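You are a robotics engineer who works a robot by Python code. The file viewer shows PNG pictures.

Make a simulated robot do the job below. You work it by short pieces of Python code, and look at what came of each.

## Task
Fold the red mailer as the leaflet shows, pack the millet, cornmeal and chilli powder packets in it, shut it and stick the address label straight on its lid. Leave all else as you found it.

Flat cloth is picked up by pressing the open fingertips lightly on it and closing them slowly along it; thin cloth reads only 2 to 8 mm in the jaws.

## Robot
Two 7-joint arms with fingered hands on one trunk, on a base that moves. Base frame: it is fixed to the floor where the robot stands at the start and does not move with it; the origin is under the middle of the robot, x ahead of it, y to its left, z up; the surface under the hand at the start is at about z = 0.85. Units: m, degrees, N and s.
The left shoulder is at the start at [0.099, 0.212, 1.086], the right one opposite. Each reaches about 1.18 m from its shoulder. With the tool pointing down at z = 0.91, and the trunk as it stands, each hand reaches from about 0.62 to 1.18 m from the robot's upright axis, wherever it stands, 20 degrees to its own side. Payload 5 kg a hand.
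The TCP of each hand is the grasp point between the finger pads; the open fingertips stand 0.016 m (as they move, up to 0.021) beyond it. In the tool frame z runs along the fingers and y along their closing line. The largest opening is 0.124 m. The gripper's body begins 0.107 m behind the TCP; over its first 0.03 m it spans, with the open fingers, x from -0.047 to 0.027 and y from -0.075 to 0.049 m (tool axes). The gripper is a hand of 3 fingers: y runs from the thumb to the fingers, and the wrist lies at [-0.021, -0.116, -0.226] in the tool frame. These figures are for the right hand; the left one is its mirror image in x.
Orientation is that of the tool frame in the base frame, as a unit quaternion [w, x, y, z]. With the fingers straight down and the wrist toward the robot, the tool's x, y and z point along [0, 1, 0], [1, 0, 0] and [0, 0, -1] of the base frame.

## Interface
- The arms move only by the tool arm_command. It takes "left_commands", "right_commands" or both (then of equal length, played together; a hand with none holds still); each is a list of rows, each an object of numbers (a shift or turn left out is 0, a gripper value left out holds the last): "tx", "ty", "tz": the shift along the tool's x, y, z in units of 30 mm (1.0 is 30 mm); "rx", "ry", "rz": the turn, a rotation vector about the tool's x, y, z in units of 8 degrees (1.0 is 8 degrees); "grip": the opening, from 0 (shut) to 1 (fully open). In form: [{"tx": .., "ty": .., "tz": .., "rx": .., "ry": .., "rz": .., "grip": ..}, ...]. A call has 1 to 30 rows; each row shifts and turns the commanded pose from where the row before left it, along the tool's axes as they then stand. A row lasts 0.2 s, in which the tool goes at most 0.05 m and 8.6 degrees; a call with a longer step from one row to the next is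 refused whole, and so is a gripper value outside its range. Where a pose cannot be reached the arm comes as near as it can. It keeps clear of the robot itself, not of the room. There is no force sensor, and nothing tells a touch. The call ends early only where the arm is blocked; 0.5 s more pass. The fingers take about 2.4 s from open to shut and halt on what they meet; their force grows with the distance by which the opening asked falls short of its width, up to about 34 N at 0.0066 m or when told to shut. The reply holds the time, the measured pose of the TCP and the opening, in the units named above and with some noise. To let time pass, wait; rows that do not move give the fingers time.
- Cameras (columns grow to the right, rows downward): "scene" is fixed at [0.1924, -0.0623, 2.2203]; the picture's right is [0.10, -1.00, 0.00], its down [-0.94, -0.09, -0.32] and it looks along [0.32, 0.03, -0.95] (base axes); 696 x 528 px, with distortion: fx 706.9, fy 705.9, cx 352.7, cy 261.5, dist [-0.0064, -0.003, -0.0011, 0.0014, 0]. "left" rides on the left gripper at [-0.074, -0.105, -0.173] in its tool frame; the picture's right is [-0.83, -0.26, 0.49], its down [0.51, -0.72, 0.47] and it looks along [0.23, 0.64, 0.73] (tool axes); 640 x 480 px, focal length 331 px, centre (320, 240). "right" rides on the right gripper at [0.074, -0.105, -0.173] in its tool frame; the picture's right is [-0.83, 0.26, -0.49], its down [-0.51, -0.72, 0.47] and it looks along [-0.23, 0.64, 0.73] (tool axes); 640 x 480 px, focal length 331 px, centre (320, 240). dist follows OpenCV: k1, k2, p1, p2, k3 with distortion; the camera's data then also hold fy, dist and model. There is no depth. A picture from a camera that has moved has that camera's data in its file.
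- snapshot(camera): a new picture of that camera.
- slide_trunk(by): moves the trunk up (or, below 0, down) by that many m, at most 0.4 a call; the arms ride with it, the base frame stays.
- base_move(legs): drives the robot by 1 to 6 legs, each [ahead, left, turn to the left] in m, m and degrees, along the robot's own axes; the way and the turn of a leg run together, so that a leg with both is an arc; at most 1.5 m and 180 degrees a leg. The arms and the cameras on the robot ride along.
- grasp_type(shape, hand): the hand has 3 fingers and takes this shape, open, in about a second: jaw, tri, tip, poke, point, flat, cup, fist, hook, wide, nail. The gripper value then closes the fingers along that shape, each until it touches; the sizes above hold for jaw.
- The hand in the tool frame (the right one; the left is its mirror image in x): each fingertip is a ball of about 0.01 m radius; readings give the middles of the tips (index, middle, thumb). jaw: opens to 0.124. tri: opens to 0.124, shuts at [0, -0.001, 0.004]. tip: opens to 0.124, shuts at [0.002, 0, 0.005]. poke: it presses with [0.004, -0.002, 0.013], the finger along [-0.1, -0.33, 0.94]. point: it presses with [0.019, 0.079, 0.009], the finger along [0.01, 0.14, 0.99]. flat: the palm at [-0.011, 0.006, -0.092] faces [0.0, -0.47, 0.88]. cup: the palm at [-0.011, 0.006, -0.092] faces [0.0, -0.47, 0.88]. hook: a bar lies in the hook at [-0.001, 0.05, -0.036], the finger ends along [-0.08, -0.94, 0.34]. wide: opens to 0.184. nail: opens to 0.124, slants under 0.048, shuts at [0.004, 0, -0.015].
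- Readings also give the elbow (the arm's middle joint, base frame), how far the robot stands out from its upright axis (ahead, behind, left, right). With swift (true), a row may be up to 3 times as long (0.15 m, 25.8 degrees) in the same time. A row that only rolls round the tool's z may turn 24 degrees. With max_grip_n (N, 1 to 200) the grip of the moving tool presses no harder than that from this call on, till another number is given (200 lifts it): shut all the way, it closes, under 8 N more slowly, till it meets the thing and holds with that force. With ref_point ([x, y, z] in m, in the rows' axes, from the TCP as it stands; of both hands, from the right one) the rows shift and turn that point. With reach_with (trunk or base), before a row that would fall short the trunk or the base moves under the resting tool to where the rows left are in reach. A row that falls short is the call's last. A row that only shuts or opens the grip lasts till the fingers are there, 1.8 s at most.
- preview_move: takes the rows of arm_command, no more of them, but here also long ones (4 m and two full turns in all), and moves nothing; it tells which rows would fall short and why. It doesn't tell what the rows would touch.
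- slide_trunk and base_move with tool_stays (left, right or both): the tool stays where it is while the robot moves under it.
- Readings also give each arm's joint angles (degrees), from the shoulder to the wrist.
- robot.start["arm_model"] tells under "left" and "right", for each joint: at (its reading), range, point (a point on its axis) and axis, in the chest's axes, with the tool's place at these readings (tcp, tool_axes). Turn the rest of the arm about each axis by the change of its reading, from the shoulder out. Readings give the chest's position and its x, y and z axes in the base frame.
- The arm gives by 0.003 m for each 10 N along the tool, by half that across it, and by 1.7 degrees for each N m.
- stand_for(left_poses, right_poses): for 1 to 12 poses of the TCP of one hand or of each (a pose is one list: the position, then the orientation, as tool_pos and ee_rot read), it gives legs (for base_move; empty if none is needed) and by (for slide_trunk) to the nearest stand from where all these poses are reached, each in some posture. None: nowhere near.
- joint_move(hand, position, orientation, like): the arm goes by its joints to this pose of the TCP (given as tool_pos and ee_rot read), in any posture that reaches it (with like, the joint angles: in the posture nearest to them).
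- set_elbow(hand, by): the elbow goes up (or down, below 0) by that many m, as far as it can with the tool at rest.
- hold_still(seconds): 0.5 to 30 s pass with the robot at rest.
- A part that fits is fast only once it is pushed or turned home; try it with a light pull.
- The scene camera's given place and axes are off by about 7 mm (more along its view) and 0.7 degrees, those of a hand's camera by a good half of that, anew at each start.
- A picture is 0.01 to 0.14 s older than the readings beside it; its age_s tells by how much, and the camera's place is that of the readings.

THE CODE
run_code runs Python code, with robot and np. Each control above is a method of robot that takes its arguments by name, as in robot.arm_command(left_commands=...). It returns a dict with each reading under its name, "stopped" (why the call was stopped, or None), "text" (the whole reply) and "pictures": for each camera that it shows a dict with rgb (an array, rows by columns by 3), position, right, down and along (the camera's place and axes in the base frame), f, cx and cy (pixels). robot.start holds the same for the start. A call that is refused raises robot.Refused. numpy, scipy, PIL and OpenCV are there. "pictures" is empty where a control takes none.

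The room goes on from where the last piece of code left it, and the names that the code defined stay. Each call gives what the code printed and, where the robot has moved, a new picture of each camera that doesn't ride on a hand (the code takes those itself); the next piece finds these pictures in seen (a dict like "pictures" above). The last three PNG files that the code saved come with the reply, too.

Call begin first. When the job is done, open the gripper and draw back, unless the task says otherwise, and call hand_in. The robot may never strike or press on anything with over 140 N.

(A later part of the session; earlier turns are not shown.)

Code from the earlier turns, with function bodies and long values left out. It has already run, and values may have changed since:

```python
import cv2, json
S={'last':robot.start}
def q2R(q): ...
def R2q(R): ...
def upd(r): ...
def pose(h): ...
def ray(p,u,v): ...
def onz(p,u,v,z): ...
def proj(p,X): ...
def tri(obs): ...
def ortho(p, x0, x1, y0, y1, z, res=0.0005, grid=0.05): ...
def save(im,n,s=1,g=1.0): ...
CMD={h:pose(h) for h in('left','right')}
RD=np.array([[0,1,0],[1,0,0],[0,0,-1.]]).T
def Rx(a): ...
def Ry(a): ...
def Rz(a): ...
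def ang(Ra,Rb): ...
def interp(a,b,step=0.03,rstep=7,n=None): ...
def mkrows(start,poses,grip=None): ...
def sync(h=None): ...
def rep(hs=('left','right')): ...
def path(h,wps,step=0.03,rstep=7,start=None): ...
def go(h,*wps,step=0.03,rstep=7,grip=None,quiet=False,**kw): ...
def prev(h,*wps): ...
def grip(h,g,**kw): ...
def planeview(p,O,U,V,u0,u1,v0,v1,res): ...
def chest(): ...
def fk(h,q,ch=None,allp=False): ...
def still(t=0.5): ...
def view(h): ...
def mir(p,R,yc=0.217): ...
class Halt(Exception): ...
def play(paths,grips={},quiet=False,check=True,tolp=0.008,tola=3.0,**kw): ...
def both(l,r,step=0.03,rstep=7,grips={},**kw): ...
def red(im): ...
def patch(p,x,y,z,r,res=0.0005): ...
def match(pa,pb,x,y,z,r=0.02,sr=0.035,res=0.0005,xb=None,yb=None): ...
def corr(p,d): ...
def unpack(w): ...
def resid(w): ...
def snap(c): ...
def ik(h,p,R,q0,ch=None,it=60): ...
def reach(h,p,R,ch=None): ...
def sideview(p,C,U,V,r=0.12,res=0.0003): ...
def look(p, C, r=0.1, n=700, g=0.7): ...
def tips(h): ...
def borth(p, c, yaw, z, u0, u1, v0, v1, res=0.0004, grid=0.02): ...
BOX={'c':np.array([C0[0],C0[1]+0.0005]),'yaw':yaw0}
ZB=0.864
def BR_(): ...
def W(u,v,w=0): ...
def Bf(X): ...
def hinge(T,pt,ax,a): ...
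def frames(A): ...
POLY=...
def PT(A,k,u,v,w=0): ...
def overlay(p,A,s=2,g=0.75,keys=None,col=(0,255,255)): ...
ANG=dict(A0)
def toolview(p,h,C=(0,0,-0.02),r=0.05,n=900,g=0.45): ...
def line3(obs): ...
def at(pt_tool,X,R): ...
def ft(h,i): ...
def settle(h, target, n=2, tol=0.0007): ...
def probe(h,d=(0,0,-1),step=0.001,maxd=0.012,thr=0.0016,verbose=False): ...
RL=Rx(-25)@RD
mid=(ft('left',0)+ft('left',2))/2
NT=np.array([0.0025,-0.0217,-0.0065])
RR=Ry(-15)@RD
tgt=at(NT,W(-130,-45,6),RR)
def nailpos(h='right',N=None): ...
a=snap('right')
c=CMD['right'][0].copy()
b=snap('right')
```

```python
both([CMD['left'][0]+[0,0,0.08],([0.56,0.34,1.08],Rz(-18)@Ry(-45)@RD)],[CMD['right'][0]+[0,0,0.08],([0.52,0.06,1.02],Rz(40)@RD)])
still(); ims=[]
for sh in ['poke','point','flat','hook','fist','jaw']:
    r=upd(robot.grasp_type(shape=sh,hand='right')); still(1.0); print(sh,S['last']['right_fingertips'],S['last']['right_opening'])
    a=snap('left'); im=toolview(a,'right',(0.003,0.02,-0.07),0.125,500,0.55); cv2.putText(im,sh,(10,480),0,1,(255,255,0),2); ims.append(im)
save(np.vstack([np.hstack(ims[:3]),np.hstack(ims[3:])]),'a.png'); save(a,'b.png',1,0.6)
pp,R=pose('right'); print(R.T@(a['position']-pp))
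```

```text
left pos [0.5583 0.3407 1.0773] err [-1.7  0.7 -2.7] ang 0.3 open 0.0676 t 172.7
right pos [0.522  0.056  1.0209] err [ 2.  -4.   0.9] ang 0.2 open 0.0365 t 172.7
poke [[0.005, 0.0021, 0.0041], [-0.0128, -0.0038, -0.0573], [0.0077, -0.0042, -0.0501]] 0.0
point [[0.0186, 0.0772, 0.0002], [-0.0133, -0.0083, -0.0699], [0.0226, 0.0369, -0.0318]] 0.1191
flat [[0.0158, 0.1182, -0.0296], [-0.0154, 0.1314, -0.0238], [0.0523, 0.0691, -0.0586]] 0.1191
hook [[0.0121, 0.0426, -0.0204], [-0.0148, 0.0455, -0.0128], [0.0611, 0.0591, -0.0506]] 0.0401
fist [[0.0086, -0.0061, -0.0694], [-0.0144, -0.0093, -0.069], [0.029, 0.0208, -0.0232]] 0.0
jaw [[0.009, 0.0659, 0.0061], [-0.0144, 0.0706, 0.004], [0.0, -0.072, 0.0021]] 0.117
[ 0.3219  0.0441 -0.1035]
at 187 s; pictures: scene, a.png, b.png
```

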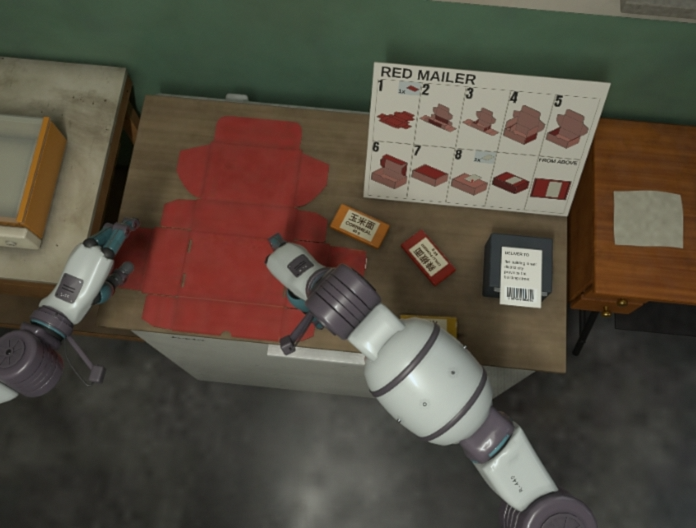

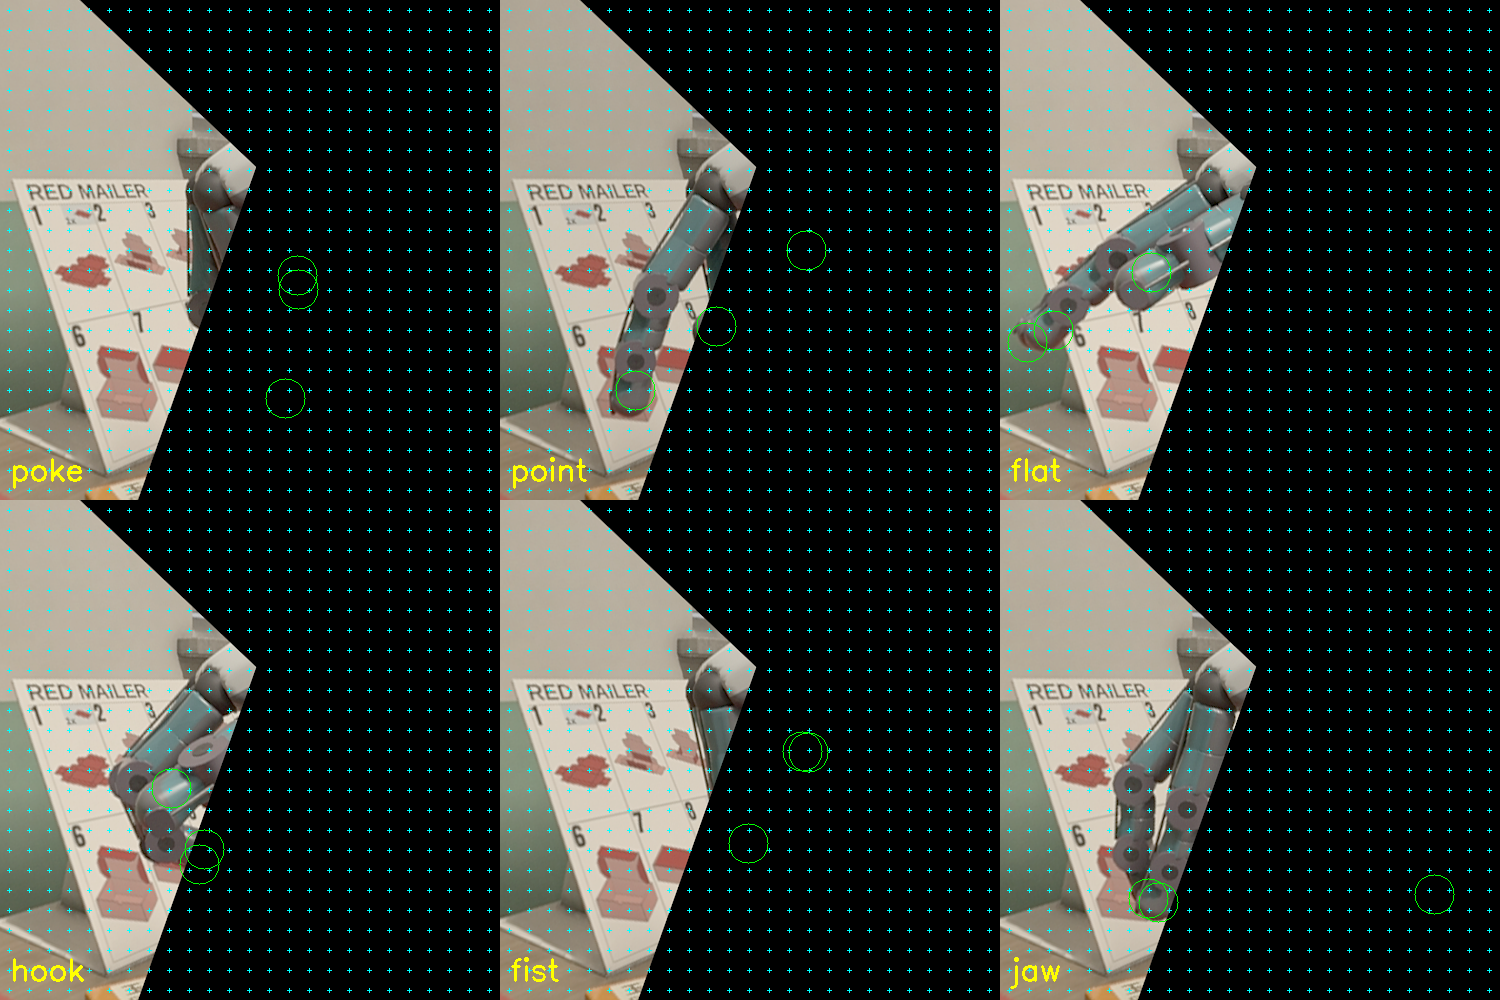

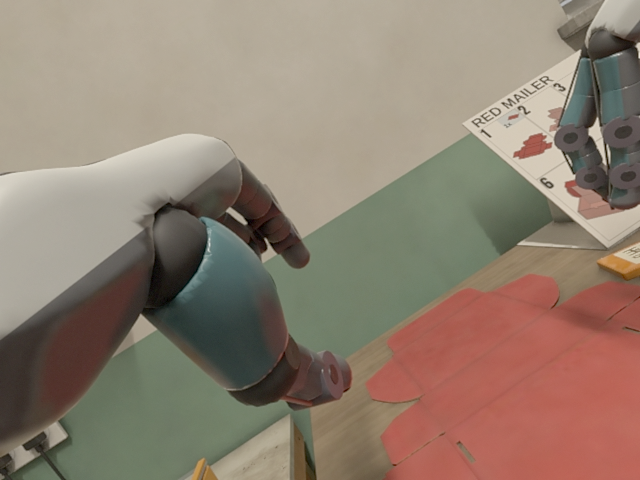

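```python
sync()
go('left',([0.52,0.27,1.07],Rz(-42)@Ry(-45)@RD)); still()
ims=[]; SHV={}
for sh in ['poke','point','flat','hook','tip','jaw']:
    r=upd(robot.grasp_type(shape=sh,hand='right')); still(1.0); print(sh,S['last']['right_fingertips'],S['last']['right_opening'])
    a=snap('left'); im=toolview(a,'right',(0.003,0.02,-0.07),0.125,500,0.55); cv2.putText(im,sh,(10,480),0,1,(255,255,0),2); ims.append(im); SHV[sh]=a
save(np.vstack([np.hstack(ims[:3]),np.hstack(ims[3:])]),'a.png'); save(a,'b.png',2,0.6)
pp,R=pose('right'); print(R.T@(a['position']-pp))
```

```text
left pos [0.5202 0.2699 1.072 ] err [ 0.2 -0.1  2. ] ang 0.6 open 0.0676 t 190.1
poke [[0.0042, 0.001, 0.0049], [-0.0127, -0.0039, -0.0571], [0.0094, -0.0037, -0.0506]] 0.0
point [[0.0174, 0.0768, -0.0004], [-0.0149, -0.0086, -0.0699], [0.0228, 0.037, -0.0324]] 0.1188
flat [[0.0158, 0.1179, -0.0301], [-0.0146, 0.1309, -0.0246], [0.0543, 0.0672, -0.0583]] 0.119
hook [[0.0119, 0.0419, -0.0206], [-0.0145, 0.0477, -0.0117], [0.0622, 0.0591, -0.0514]] 0.0398
tip [[0.0015, 0.0695, 0.0022], [-0.0128, -0.0045, -0.0568], [0.0006, -0.0717, 0.0012]] 0.1173
jaw [[0.0083, 0.0656, 0.0044], [-0.0154, 0.0709, 0.0051], [0.0006, -0.0717, 0.0012]] 0.1178
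[ 0.3469  0.0333 -0.0968]
at 204 s; pictures: scene, a.png, b.png
```

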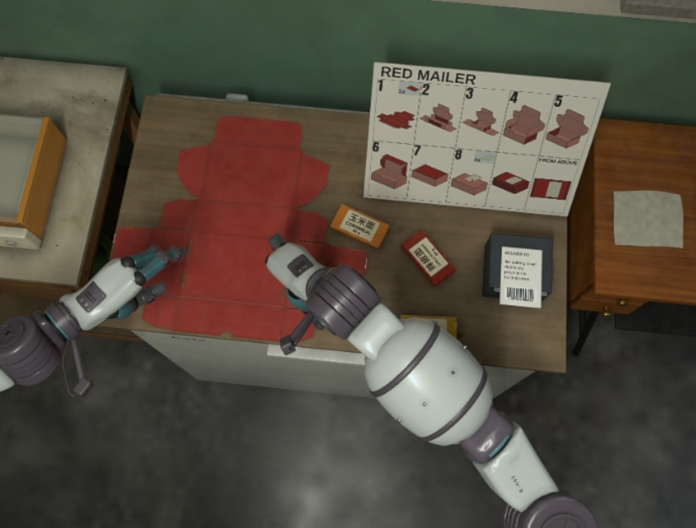

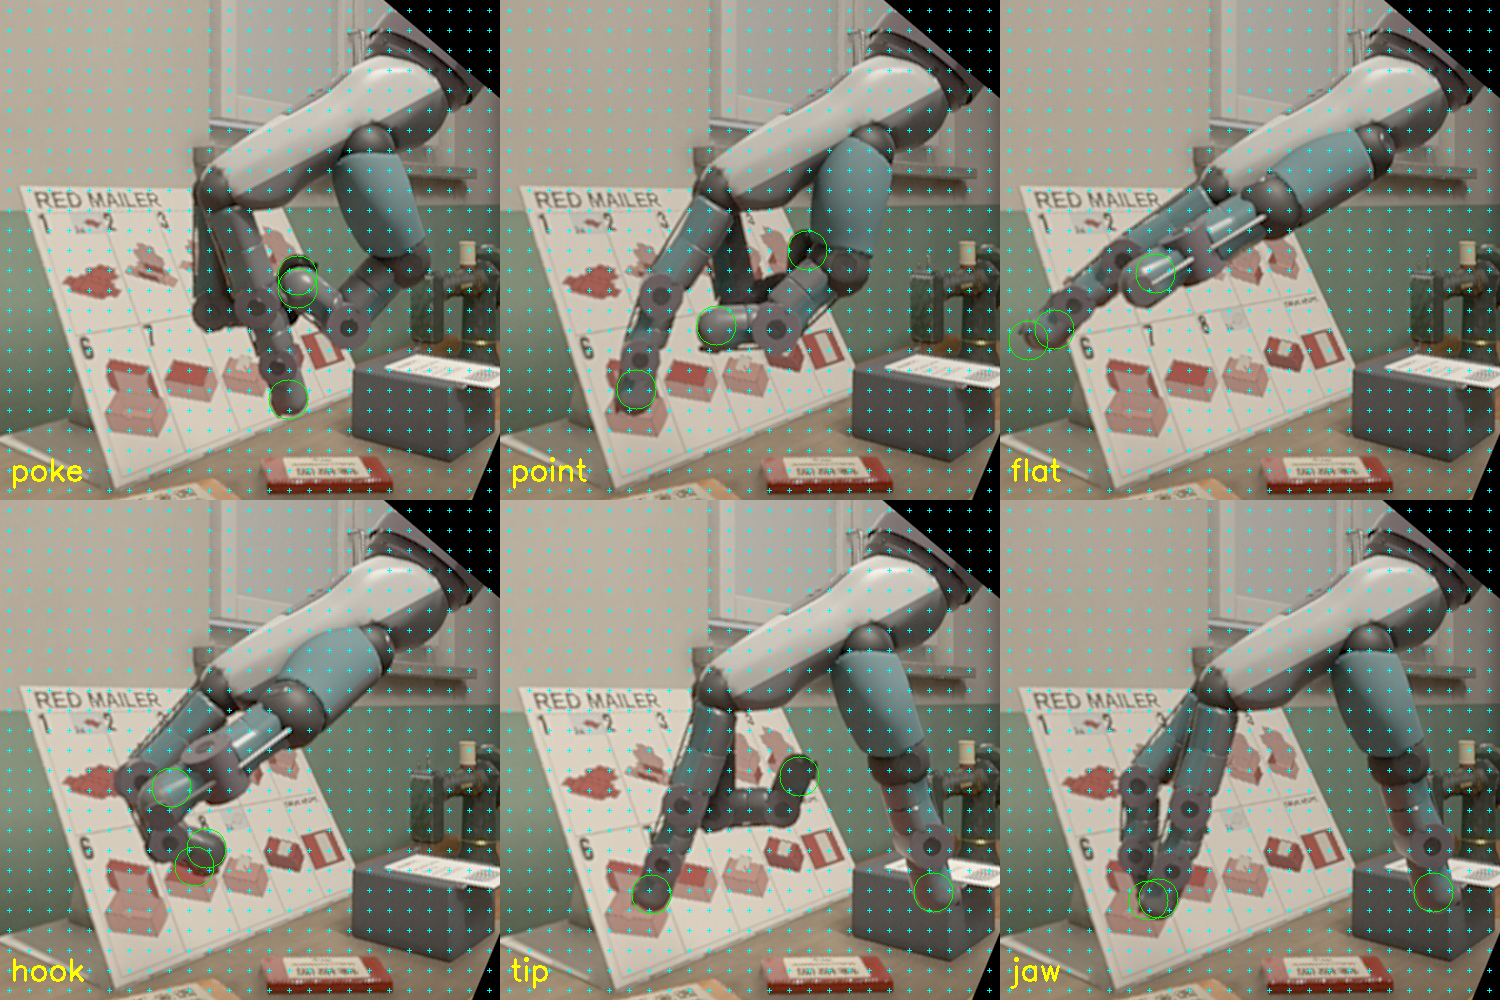

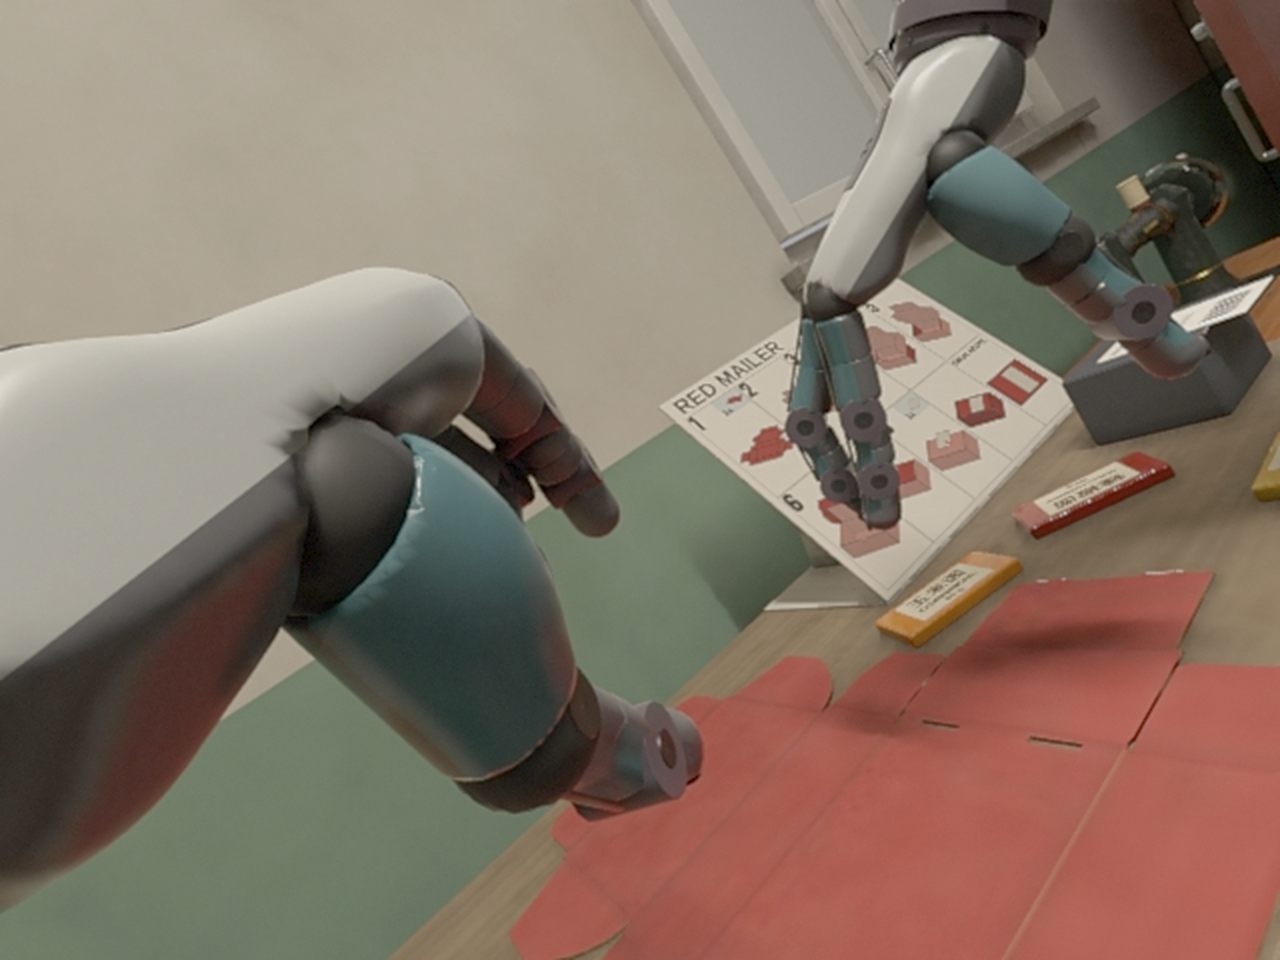

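```python
go('left',([0.55,0.42,1.02],RD))
r=upd(robot.grasp_type(shape='flat',hand='right')); still(); sync()
RR=Rx(-8)@RD; M=ft('right',1)
tgt=at(M,W(60,-12,20),RR); go('right',(tgt[0]+[0,0,0.04],RR),tgt); settle('right',tgt)
c=CMD['right'][0].copy()
for k in range(1,8):
    go('right',c+[0,0,-0.002*k],quiet=True); print(k,pose('right')[0],Bf(tips('right')[0]),Bf(tips('right')[1]),'ang %.1f'%ang(pose('right')[1],RR))
a=snap('left')
go('right',CMD['right'][0]+[-0.015,0,0],step=0.003); still(); print(Bf(tips('right')[0]),Bf(tips('right')[1]))
b=snap('left')
save(np.hstack([overlay(a,ANG,1),overlay(b,ANG,1)]),'a.png')
```

```text
left pos [0.5551 0.4207 1.0213] err [5.1 0.7 1.3] ang 0.2 open 0.0676 t 208.6
right pos [0.5275 0.1951 0.8594] err [-2.8  1.7  1.7] ang 0.3 open 0.0 t 212.4
1 [0.5329 0.1925 0.8563] [49.156  17.8786 20.1982] [ 62.6699 -13.1708  18.3504] ang 0.3
2 [0.5317 0.1921 0.8552] [47.9621 17.4607 19.0982] [ 61.476  -13.5886  17.2504] ang 0.3
3 [0.5317 0.1903 0.8523] [47.9889 15.6609 16.1982] [ 61.5028 -15.3884  14.3504] ang 0.3
4 [0.5321 0.1918 0.8505] [48.3665 17.1667 14.3982] [ 61.8804 -13.8826  12.5504] ang 0.3
5 [0.5306 0.1914 0.8483] [46.8726 16.7445 12.1982] [ 60.3865 -14.3049  10.3504] ang 0.3
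6 [0.5311 0.1924 0.8457] [47.2036 17.9917 10.055 ] [ 60.7777 -13.0372   8.3085] ang 0.3
7 [0.5327 0.1923 0.8459] [50.76   18.0175 10.9223] [ 62.324  -14.0303   9.4653] ang 0.5
right pos [0.5198 0.1922 0.8441] err [ 4.5 -1.2  0.4] ang 0.8 open 0.0 t 220.3
[35.3709 18.4012 10.9757] [ 47.0549 -14.0053   8.9573]
at 221 s; pictures: scene, a.png
```

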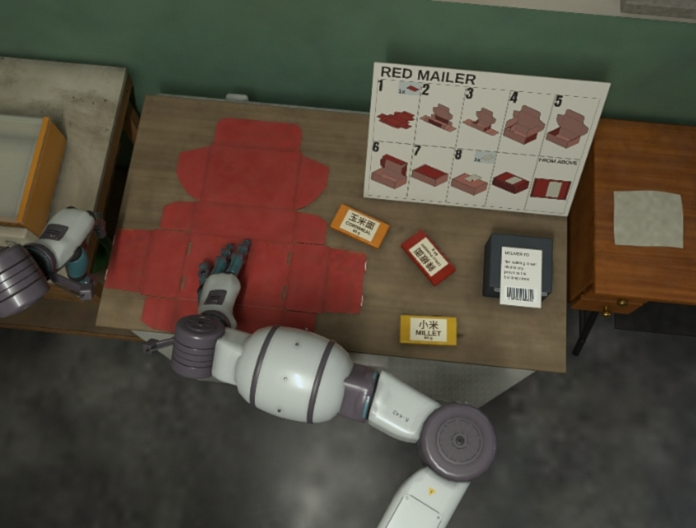

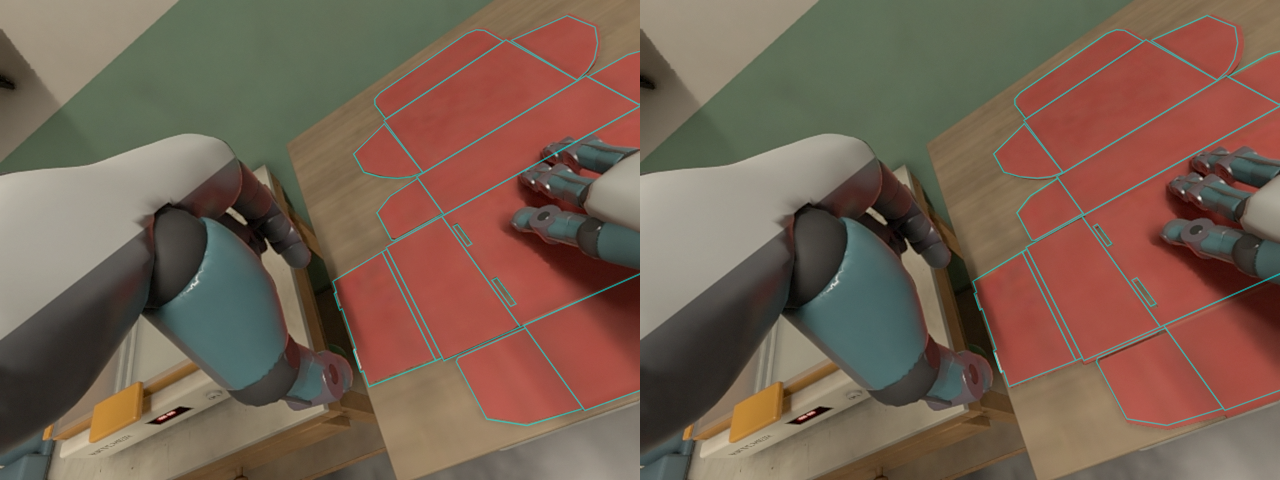

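```python
from scipy.optimize import minimize
def classes(p):
    f=cv2.GaussianBlur(p['rgb'].astype(np.float32),(0,0),0.6)+2; R_,G_,B_=f[...,0],f[...,1],f[...,2]
    rd=(R_-G_)/(R_+G_); yl=(G_-B_)/(G_+B_)
    isred=np.clip((rd-0.14)/0.14,0,1)*(yl<0.22)
    bg=((yl>0.07)|(rd<-0.06)&(yl>0.03))*1.0
    return np.where(rd>0.12,2*isred-1,-np.maximum(bg,0.25))
def rmask(p,A,s=3):
    h,w=p['rgb'].shape[:2]; m=np.zeros((h*s,w*s),np.uint8); T=frames(A); Rb=BR_(); o=np.array([BOX['c'][0],BOX['c'][1],ZB+BOX.get('dz',0)])
    for k,pl in POLY.items():
        if '_' in k: continue
        q=np.array([[u,v,0,1.] for u,v in pl])@T[k].T; X=o+q[:,:3]@Rb.T/1000
        if np.min((X-p['position'])@p['along'])<0.02: continue
        uv=(proj(p,X)+0.5)*s-0.5
        cv2.fillPoly(m,[np.round(uv*16).astype(np.int32)],255,cv2.LINE_8,4)
    return cv2.resize(m,(w,h),interpolation=cv2.INTER_AREA).astype(np.float32)/255
def fit(ps,names=(),xy=True,init=4.0,apply=True):
    cl=[classes(p) for p in ps]; c0=BOX['c'].copy(); y0=BOX['yaw']; a0=dict(ANG)
    wt=[(np.linalg.norm(p['position']-W(0,0))/p['f'])*1000 for p in ps]
    def setp(x):
        i=0
        if xy: BOX['c']=c0+x[:2]/1000; BOX['yaw']=y0+x[2]*0.3; i=3
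        for j,n in enumerate(names): ANG[n]=a0[n]+x[i+j]
    def f(x):
        setp(x); return -sum(w*(rmask(p,ANG,2)*c).sum() for p,c,w in zip(ps,cl,wt))
    n=3*xy+len(names); x=np.zeros(n); fx=f(x); st=init
    while st>0.2:
        imp=False
        for i in range(n):
            for sg in(1,-1):
                while True:
                    y=x.copy(); y[i]+=sg*st; fy=f(y)
                    if fy<fx-1e-6: x,fx,imp=y,fy,True
                    else: break
        if not imp: st/=2
    setp(x); print('box',BOX['c'],'yaw %.2f'%BOX['yaw'],{n:round(float(ANG[n]),1) for n in names})
fit([b,snap('scene')])
go('right',CMD['right'][0]+[0,0,-0.002]); 
go('right',CMD['right'][0]+[-0.022,0,0],step=0.003); still()
b=snap('left'); BOX['c']=BOX['c']+[-0.015,0]; fit([b,snap('scene')]); save(overlay(b,ANG),'a.png')
```

```text
box [0.5968 0.1958] yaw -1.45 {}
right pos [0.5175 0.1931 0.8439] err [ 2.2 -0.3  2.2] ang 1.0 open 0.0 t 221.2
right pos [0.4954 0.1927 0.8435] err [ 2.1 -0.7  1.8] ang 1.2 open 0.0 t 223.1
box [0.5865 0.1963] yaw -2.20 {}
at 224 s; pictures: scene, a.png
```

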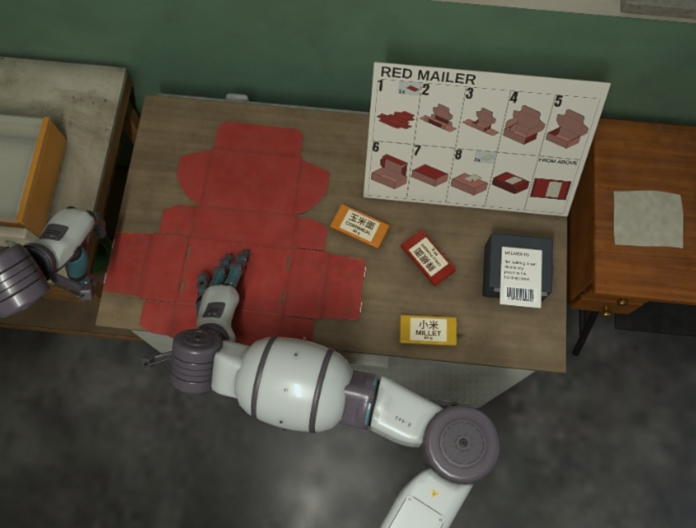

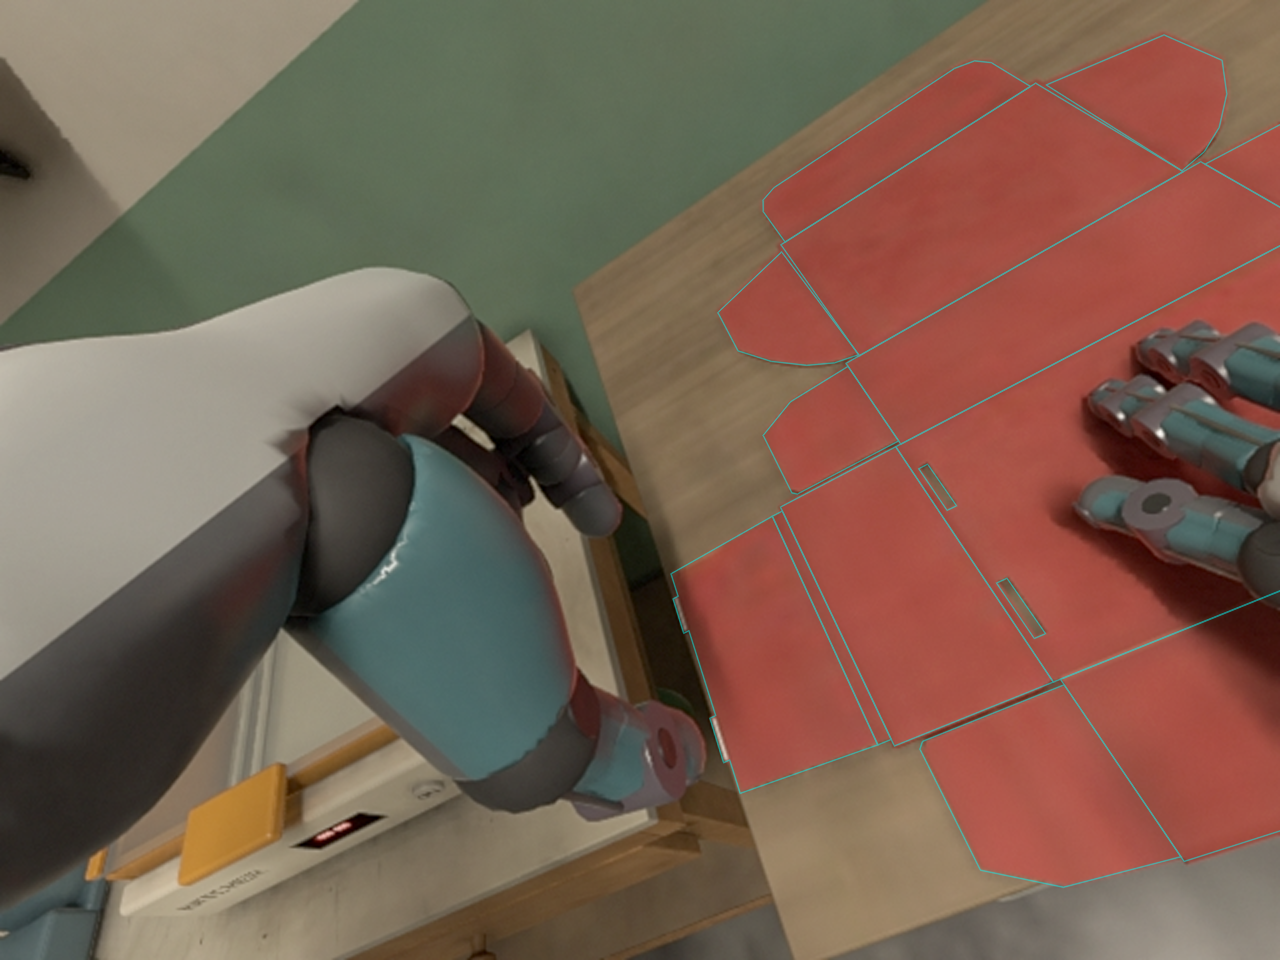

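```python
go('right',CMD['right'][0]+[-0.032,0,0],step=0.004); still()
go('right',CMD['right'][0]+[0,0,0.05]); go('right',CMD['right'][0]+[-0.03,-0.12,0.03]); still()
b=snap('left'); BOX['c']=BOX['c']+[-0.015,0]; fit([b,snap('right'),snap('scene')]); save(overlay(snap('right'),ANG),'a.png')
```

```text
right pos [0.4646 0.1929 0.8452] err [ 3.3 -0.5  3.5] ang 1.2 open 0.0 t 225.9
right pos [0.4656 0.1926 0.8919] err [ 4.3 -0.8  0.2] ang 0.2 open 0.0 t 227.5
right pos [0.4325 0.0724 0.9211] err [ 1.2 -1.  -0.6] ang 0.3 open 0.0 t 229.0
box [0.5693 0.1963] yaw -2.50 {}
at 229 s; pictures: scene, a.png
```

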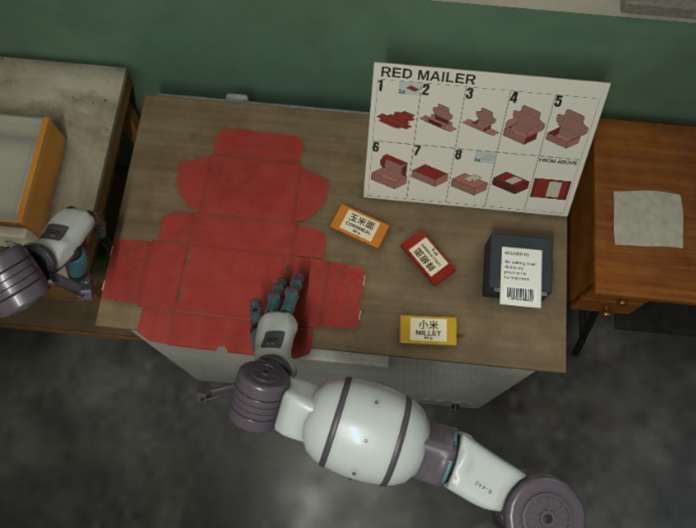

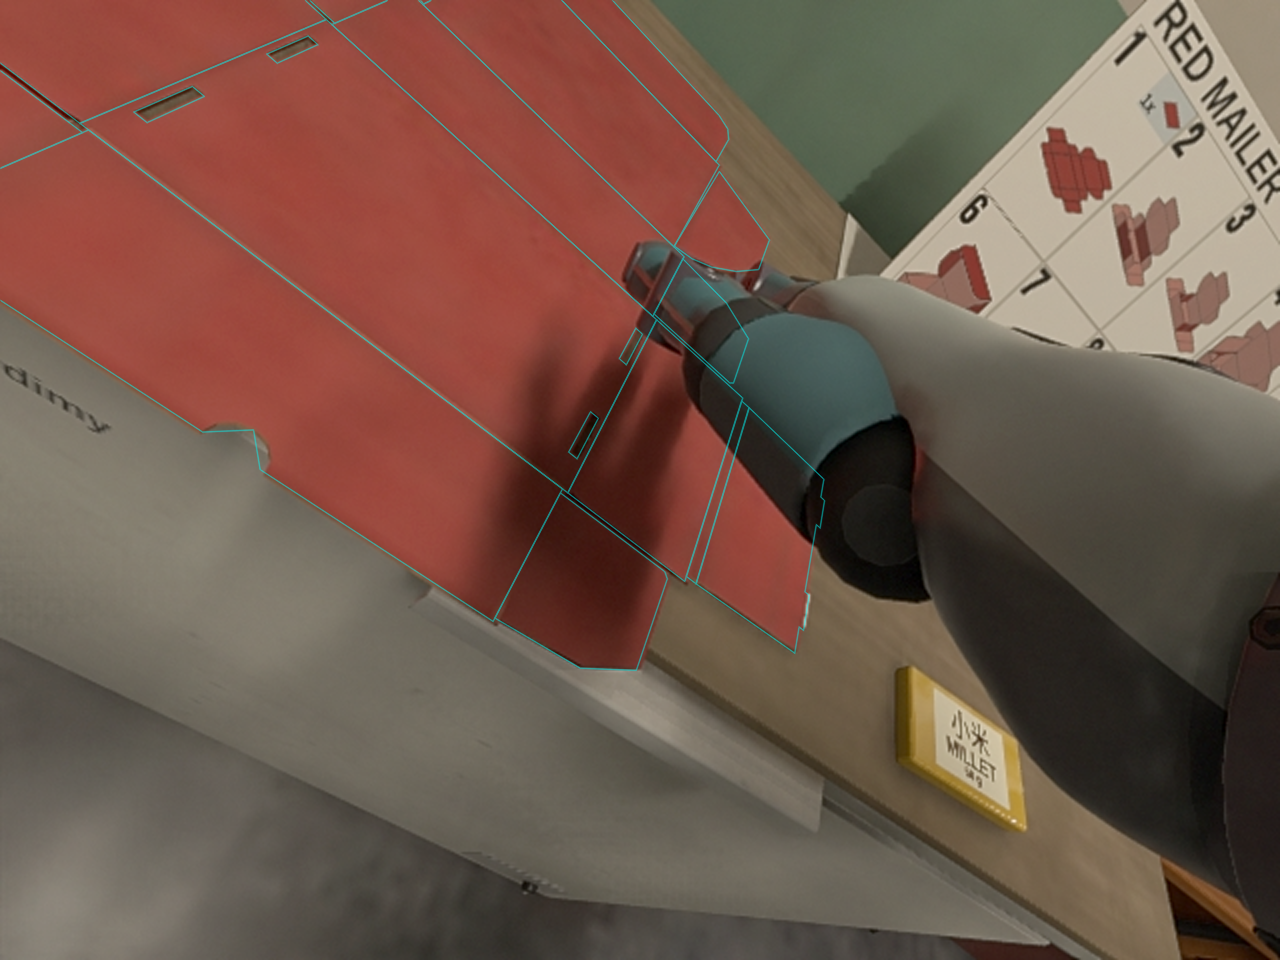

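```python
sync()
RL=BR_()@Rx(-25)@Ry(-3)@RD
TL=ft('left',2)
tgt=at(TL,W(12,45,18),RL); go('left',(tgt[0]+[0,0,0.05],RL),tgt); settle('left',tgt)
probe('left',step=0.002,maxd=0.016,thr=0.003)
RR=BR_()@Ry(-10)@RD; MT=np.array([-0.015,0.131,-0.0243])
for u,w in((-175,40),(-175,-25),(-126,-25),(-60,50)): print(reach('right',*at(MT,W(u,-38,w),RR)))
prev('right',at(MT,W(-175,-38,50),RR),at(MT,W(-175,-38,-25),RR),at(MT,W(-126,-38,-25),RR),at(MT,W(-60,-38,50),RR))
```

```text
left pos [0.625  0.2443 0.8903] err [-2.1  1.5  2.6] ang 0.4 open 0.0676 t 231.9
left probe lags [np.float64(0.9), np.float64(2.3), np.float64(4.0)] pos [0.6265 0.2422 0.884 ] tips z [0.8819 0.9294 0.8786]
(array([ 140.,   33., -108.,  144., -134.,   99.,  -60.]), np.float64(0.0587), np.float64(0.0))
(array([ 135.,   31., -116.,  144., -144.,   98.,  -57.]), np.float64(0.0434), np.float64(0.0))
(array([ 126.,   36., -107.,  143., -147.,   97.,  -69.]), np.float64(0.0002), np.float64(1.0))
(array([ 131.,   39.,  -98.,  137., -137.,   93.,  -80.]), np.float64(0.0001), np.float64(7.4))
right hand would fall short: row 1, 2 (row 1: joint 4 at its end (1 is at the shoulder); short by 0.07 m and 5.0 degrees; another posture of the arm reaches the last pose; with reach_with the robot looks for a place from which the rows are in reach)
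right fingertips at the last pose, as now bent (base frame): [[0.496, 0.192, 0.918], [0.508, 0.161, 0.914], [0.444, 0.231, 0.937]]
at 236 s; pictures: scene
```

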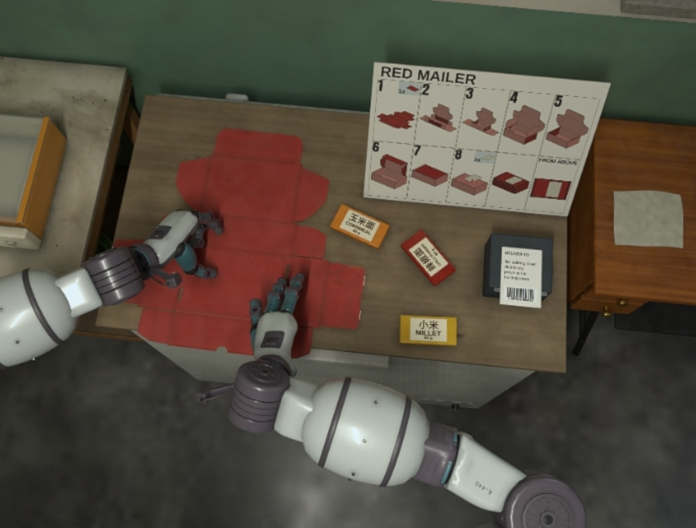

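```python
go('left',CMD['left'][0]+[0,0,0.025])
r=upd(robot.base_move(legs=[[-0.13,0,0]],tool_stays='both')); print(r['text']); sync()
still(); fit([snap('right'),snap('left')])
prev('right',at(MT,W(-175,-38,50),RR),at(MT,W(-175,-38,-25),RR),at(MT,W(-126,-38,-25),RR),at(MT,W(-60,-38,50),RR))
```

```text
left pos [0.6253 0.2389 0.9033] err [-1.8 -3.9 -3.4] ang 0.2 open 0.0675 t 237.2
time: 240.5
left_tool_pos: [0.6266, 0.2402, 0.9041]
left_ee_rot: [0.168, 0.7, 0.679, -0.14]
left_opening: 0.0675
left_shape: tip
left_fingertips: [[0.0004, 0.0434, 0.0042], [0.0125, -0.0037, -0.0562], [0.0002, -0.045, 0.0038]]
left_joint angles: [127.4, 30.9, -92.1, 74.5, 76.5, -44.8, 57.3]
left_elbow: [0.1583, 0.6441, 1.0978]
right_tool_pos: [0.4342, 0.0713, 0.9211]
right_ee_rot: [0.049, 0.705, 0.706, -0.048]
right_opening: 0.0
right_shape: flat
right_fingertips: [[0.0167, 0.1194, -0.0295], [-0.0148, 0.1307, -0.0241], [0.0524, 0.0688, -0.0578]]
right_joint angles: [129.8, 43.3, -87.8, 107.9, -122.2, 83.5, -117.6]
right_elbow: [0.0938, -0.2988, 1.1174]
trunk travel left (down, up): [-0.279, 0.285]
robot x, y, heading: [-0.3732, 0.2188, -0.5]
stands out: [1.064, 0.297, 0.51, 0.592]
chest position: [-0.2887, 0.2175, 1.1011]
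chest axes: [[0.8091, -0.008, -0.5876], [0.01, 1.0, 0.0001], [0.5876, -0.0059, 0.8091]]
box [0.5708 0.1943] yaw -2.50 {}
every row is in reach
right fingertips at the last pose, as now bent (base frame): [[0.498, 0.192, 0.918], [0.509, 0.16, 0.914], [0.445, 0.23, 0.937]]
at 241 s; pictures: scene
```

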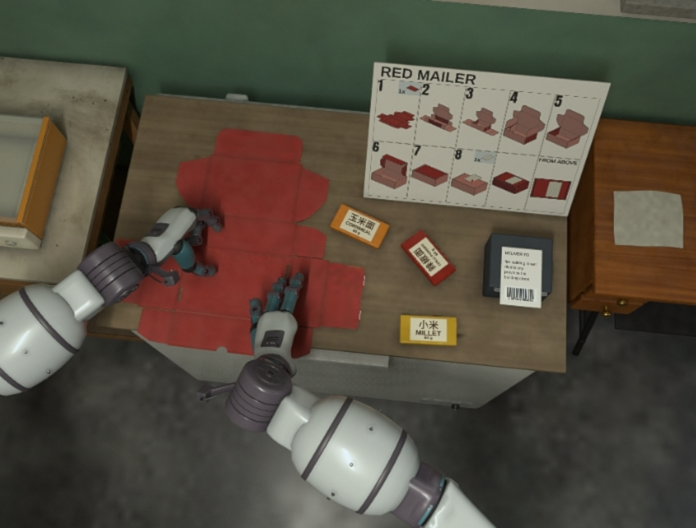

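```python
tgt=at(TL,W(12,45,18),RL); go('left',tgt); settle('left',tgt)
probe('left',step=0.002,maxd=0.016,thr=0.0038)
go('right',at(MT,W(-170,-38,60),RR),at(MT,W(-170,-38,-26),RR)); settle('right',CMD['right'])
go('right',at(MT,W(-127,-38,-26),RR),step=0.01); print(Bf(tips('right')))
go('right',at(MT,W(-125,-38,8),RR),step=0.005)
def arcF(a,r=53,v=-38): # tip centre for a wall angle a
    ph=np.radians(a-np.degrees(np.arcsin(10.5/r))); return W(-70-r*np.cos(ph),v,r*np.sin(ph))
go('right',*[at(MT,arcF(a),RR) for a in (30,37,45)],step=0.005); still()
ANG['F']=45; a=snap('right'); fit([a],['F'],xy=False); save(overlay(a,ANG),'a.png')
```

```text
left pos [0.628  0.241  0.8863] err [-0.6  0.2 -1.4] ang 0.2 open 0.0675 t 242.2
left probe lags [np.float64(0.3), np.float64(1.4), np.float64(2.2), np.float64(4.0)] pos [0.6269 0.2398 0.8839] tips z [0.882  0.9293 0.8782]
right pos [0.2753 0.186  0.7925] err [0.1 1.8 1.2] ang 0.4 open 0.0 t 249.4
right pos [0.3185 0.1817 0.7901] err [ 0.3 -0.6 -1.2] ang 0.4 open 0.0 t 253.3
[[-138.9324   -7.8248  -23.9625]
 [-127.0931  -39.4066  -27.3568]
 [-193.437    28.243    -4.8809]]
right pos [0.3193 0.1802 0.8235] err [-0.9 -2.  -1.8] ang 0.4 open 0.0 t 255.3
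right pos [0.3309 0.1794 0.8428] err [-0.1 -2.4 -3.8] ang 0.8 open 0.0 t 257.2
box [0.5708 0.1943] yaw -2.50 {'F': 45.0}
at 258 s; pictures: scene, a.png
```

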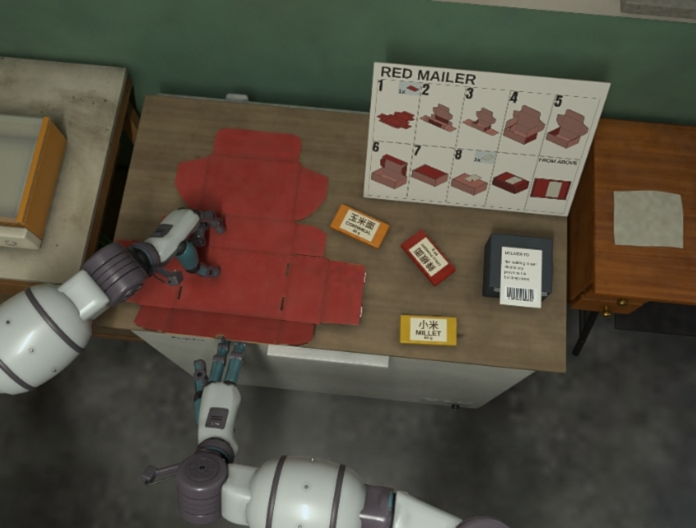

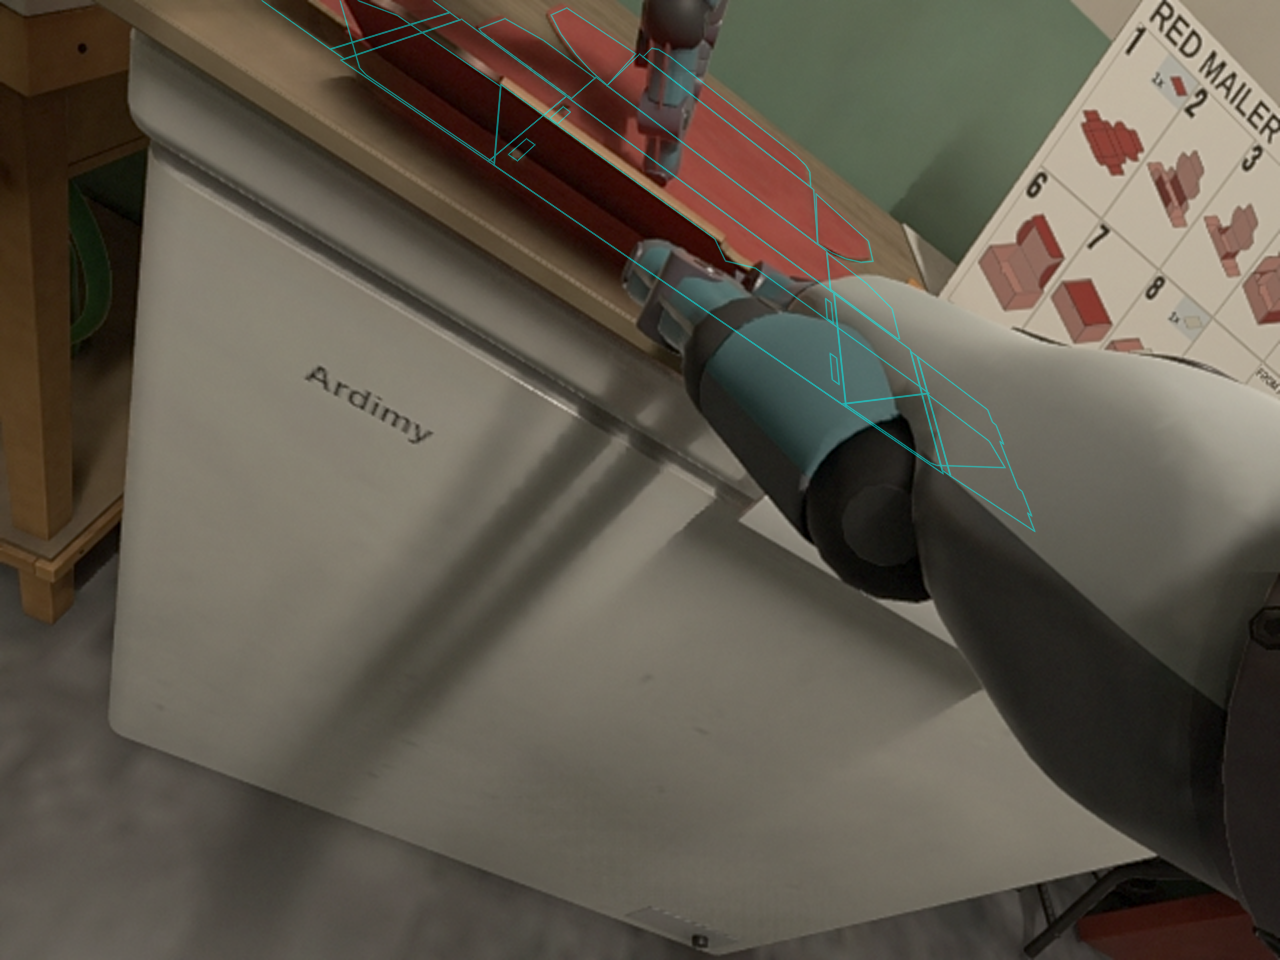

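```python
go('right',*[at(MT,arcF(a),RR) for a in range(52,92,7)]+[at(MT,arcF(90),RR)],step=0.005); still()
ANG['F']=90; a=snap('right'); fit([a,snap('scene')],['F']); o1=overlay(a,ANG,1.1)
go('right',at(MT,W(-135,-38,45),RR),step=0.006); still(1.5)
ANG['F']=70; b=snap('right'); fit([b,snap('scene')],['F']); save(np.hstack([o1,overlay(b,ANG,1.1)]),'a.png')
```

```text
right pos [0.3636 0.1799 0.8692] err [-1.1 -0.4 -0.1] ang 1.1 open 0.0 t 260.9
box [0.5968 0.1963] yaw 9.20 {'F': 71.8}
right pos [0.346  0.1551 0.8607] err [ 0.5 -2.6 -1.6] ang 0.3 open 0.0 t 264.0
box [0.602  0.1953] yaw 11.90 {'F': 41.8}
at 265 s; pictures: scene, a.png
```

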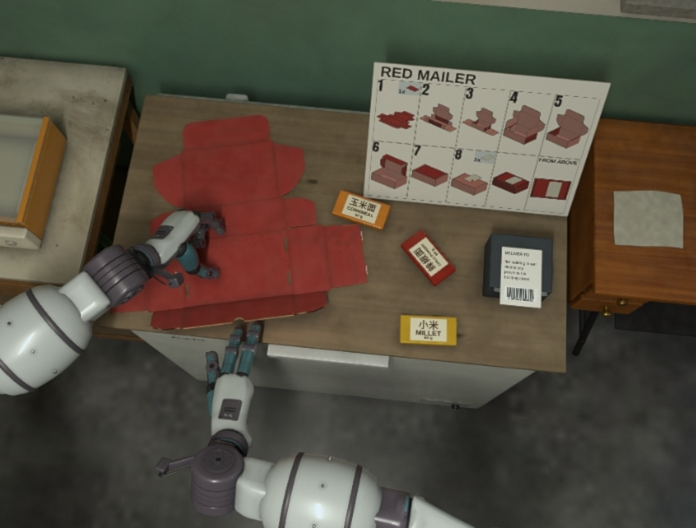

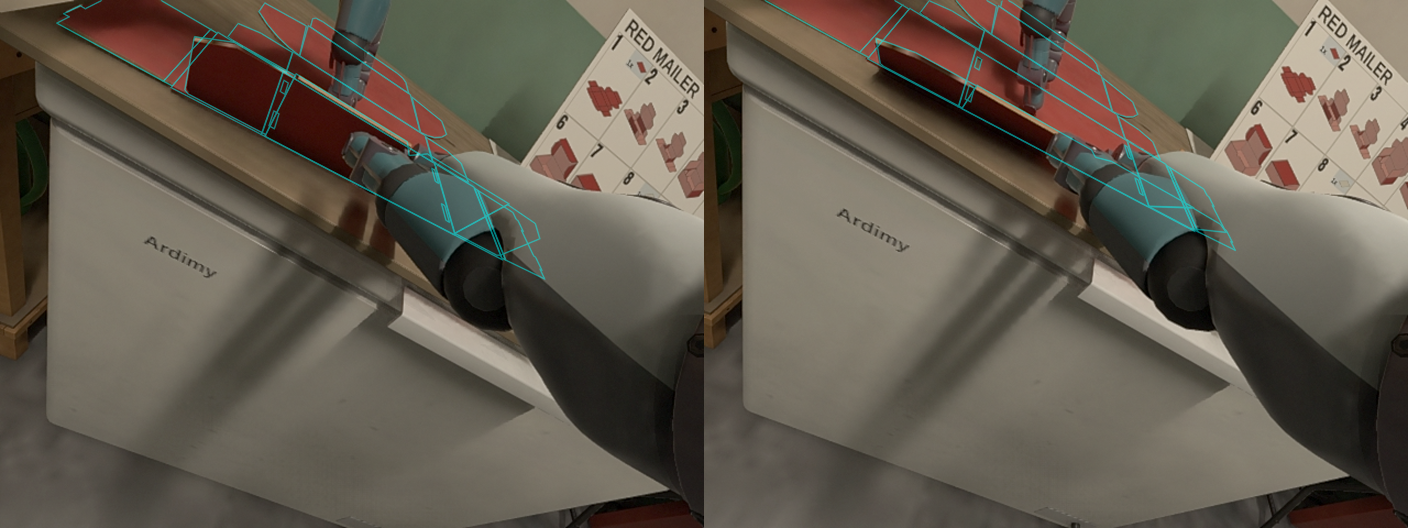

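```python
go('right',CMD['right'][0]+[-0.04,0,0.0],step=0.01)
go('right',([0.36,0.10,0.98],Rz(15)@RD)); still(2)
b=snap('right'); l=snap('left'); fit([b,l,snap('scene')],['F']); save(overlay(b,ANG),'a.png'); save(overlay(l,ANG),'b.png'); rep(); print(Bf(tips('left')))
```

```text
right pos [0.3071 0.1565 0.8596] err [ 1.6 -1.2 -2.7] ang 0.4 open 0.0 t 266.7
right pos [0.3613 0.1    0.9779] err [ 1.3  0.  -2.1] ang 0.3 open 0.0 t 268.2
box [0.603  0.1941] yaw 12.05 {'F': 41.2}
left pos [0.6269 0.2391 0.8837] err [-1.7 -1.7  4. ] ang 0.2 open 0.0682 t 270.2
right pos [0.3608 0.1009 0.9785] err [ 0.8  0.9 -1.5] ang 0.5 open 0.0 t 270.2
[[ 74.8012  27.6066  17.7091]
 [ 35.2552  74.4827  65.1615]
 [-11.6933  45.9998  15.7588]]
at 270 s; pictures: scene, a.png, b.png
```

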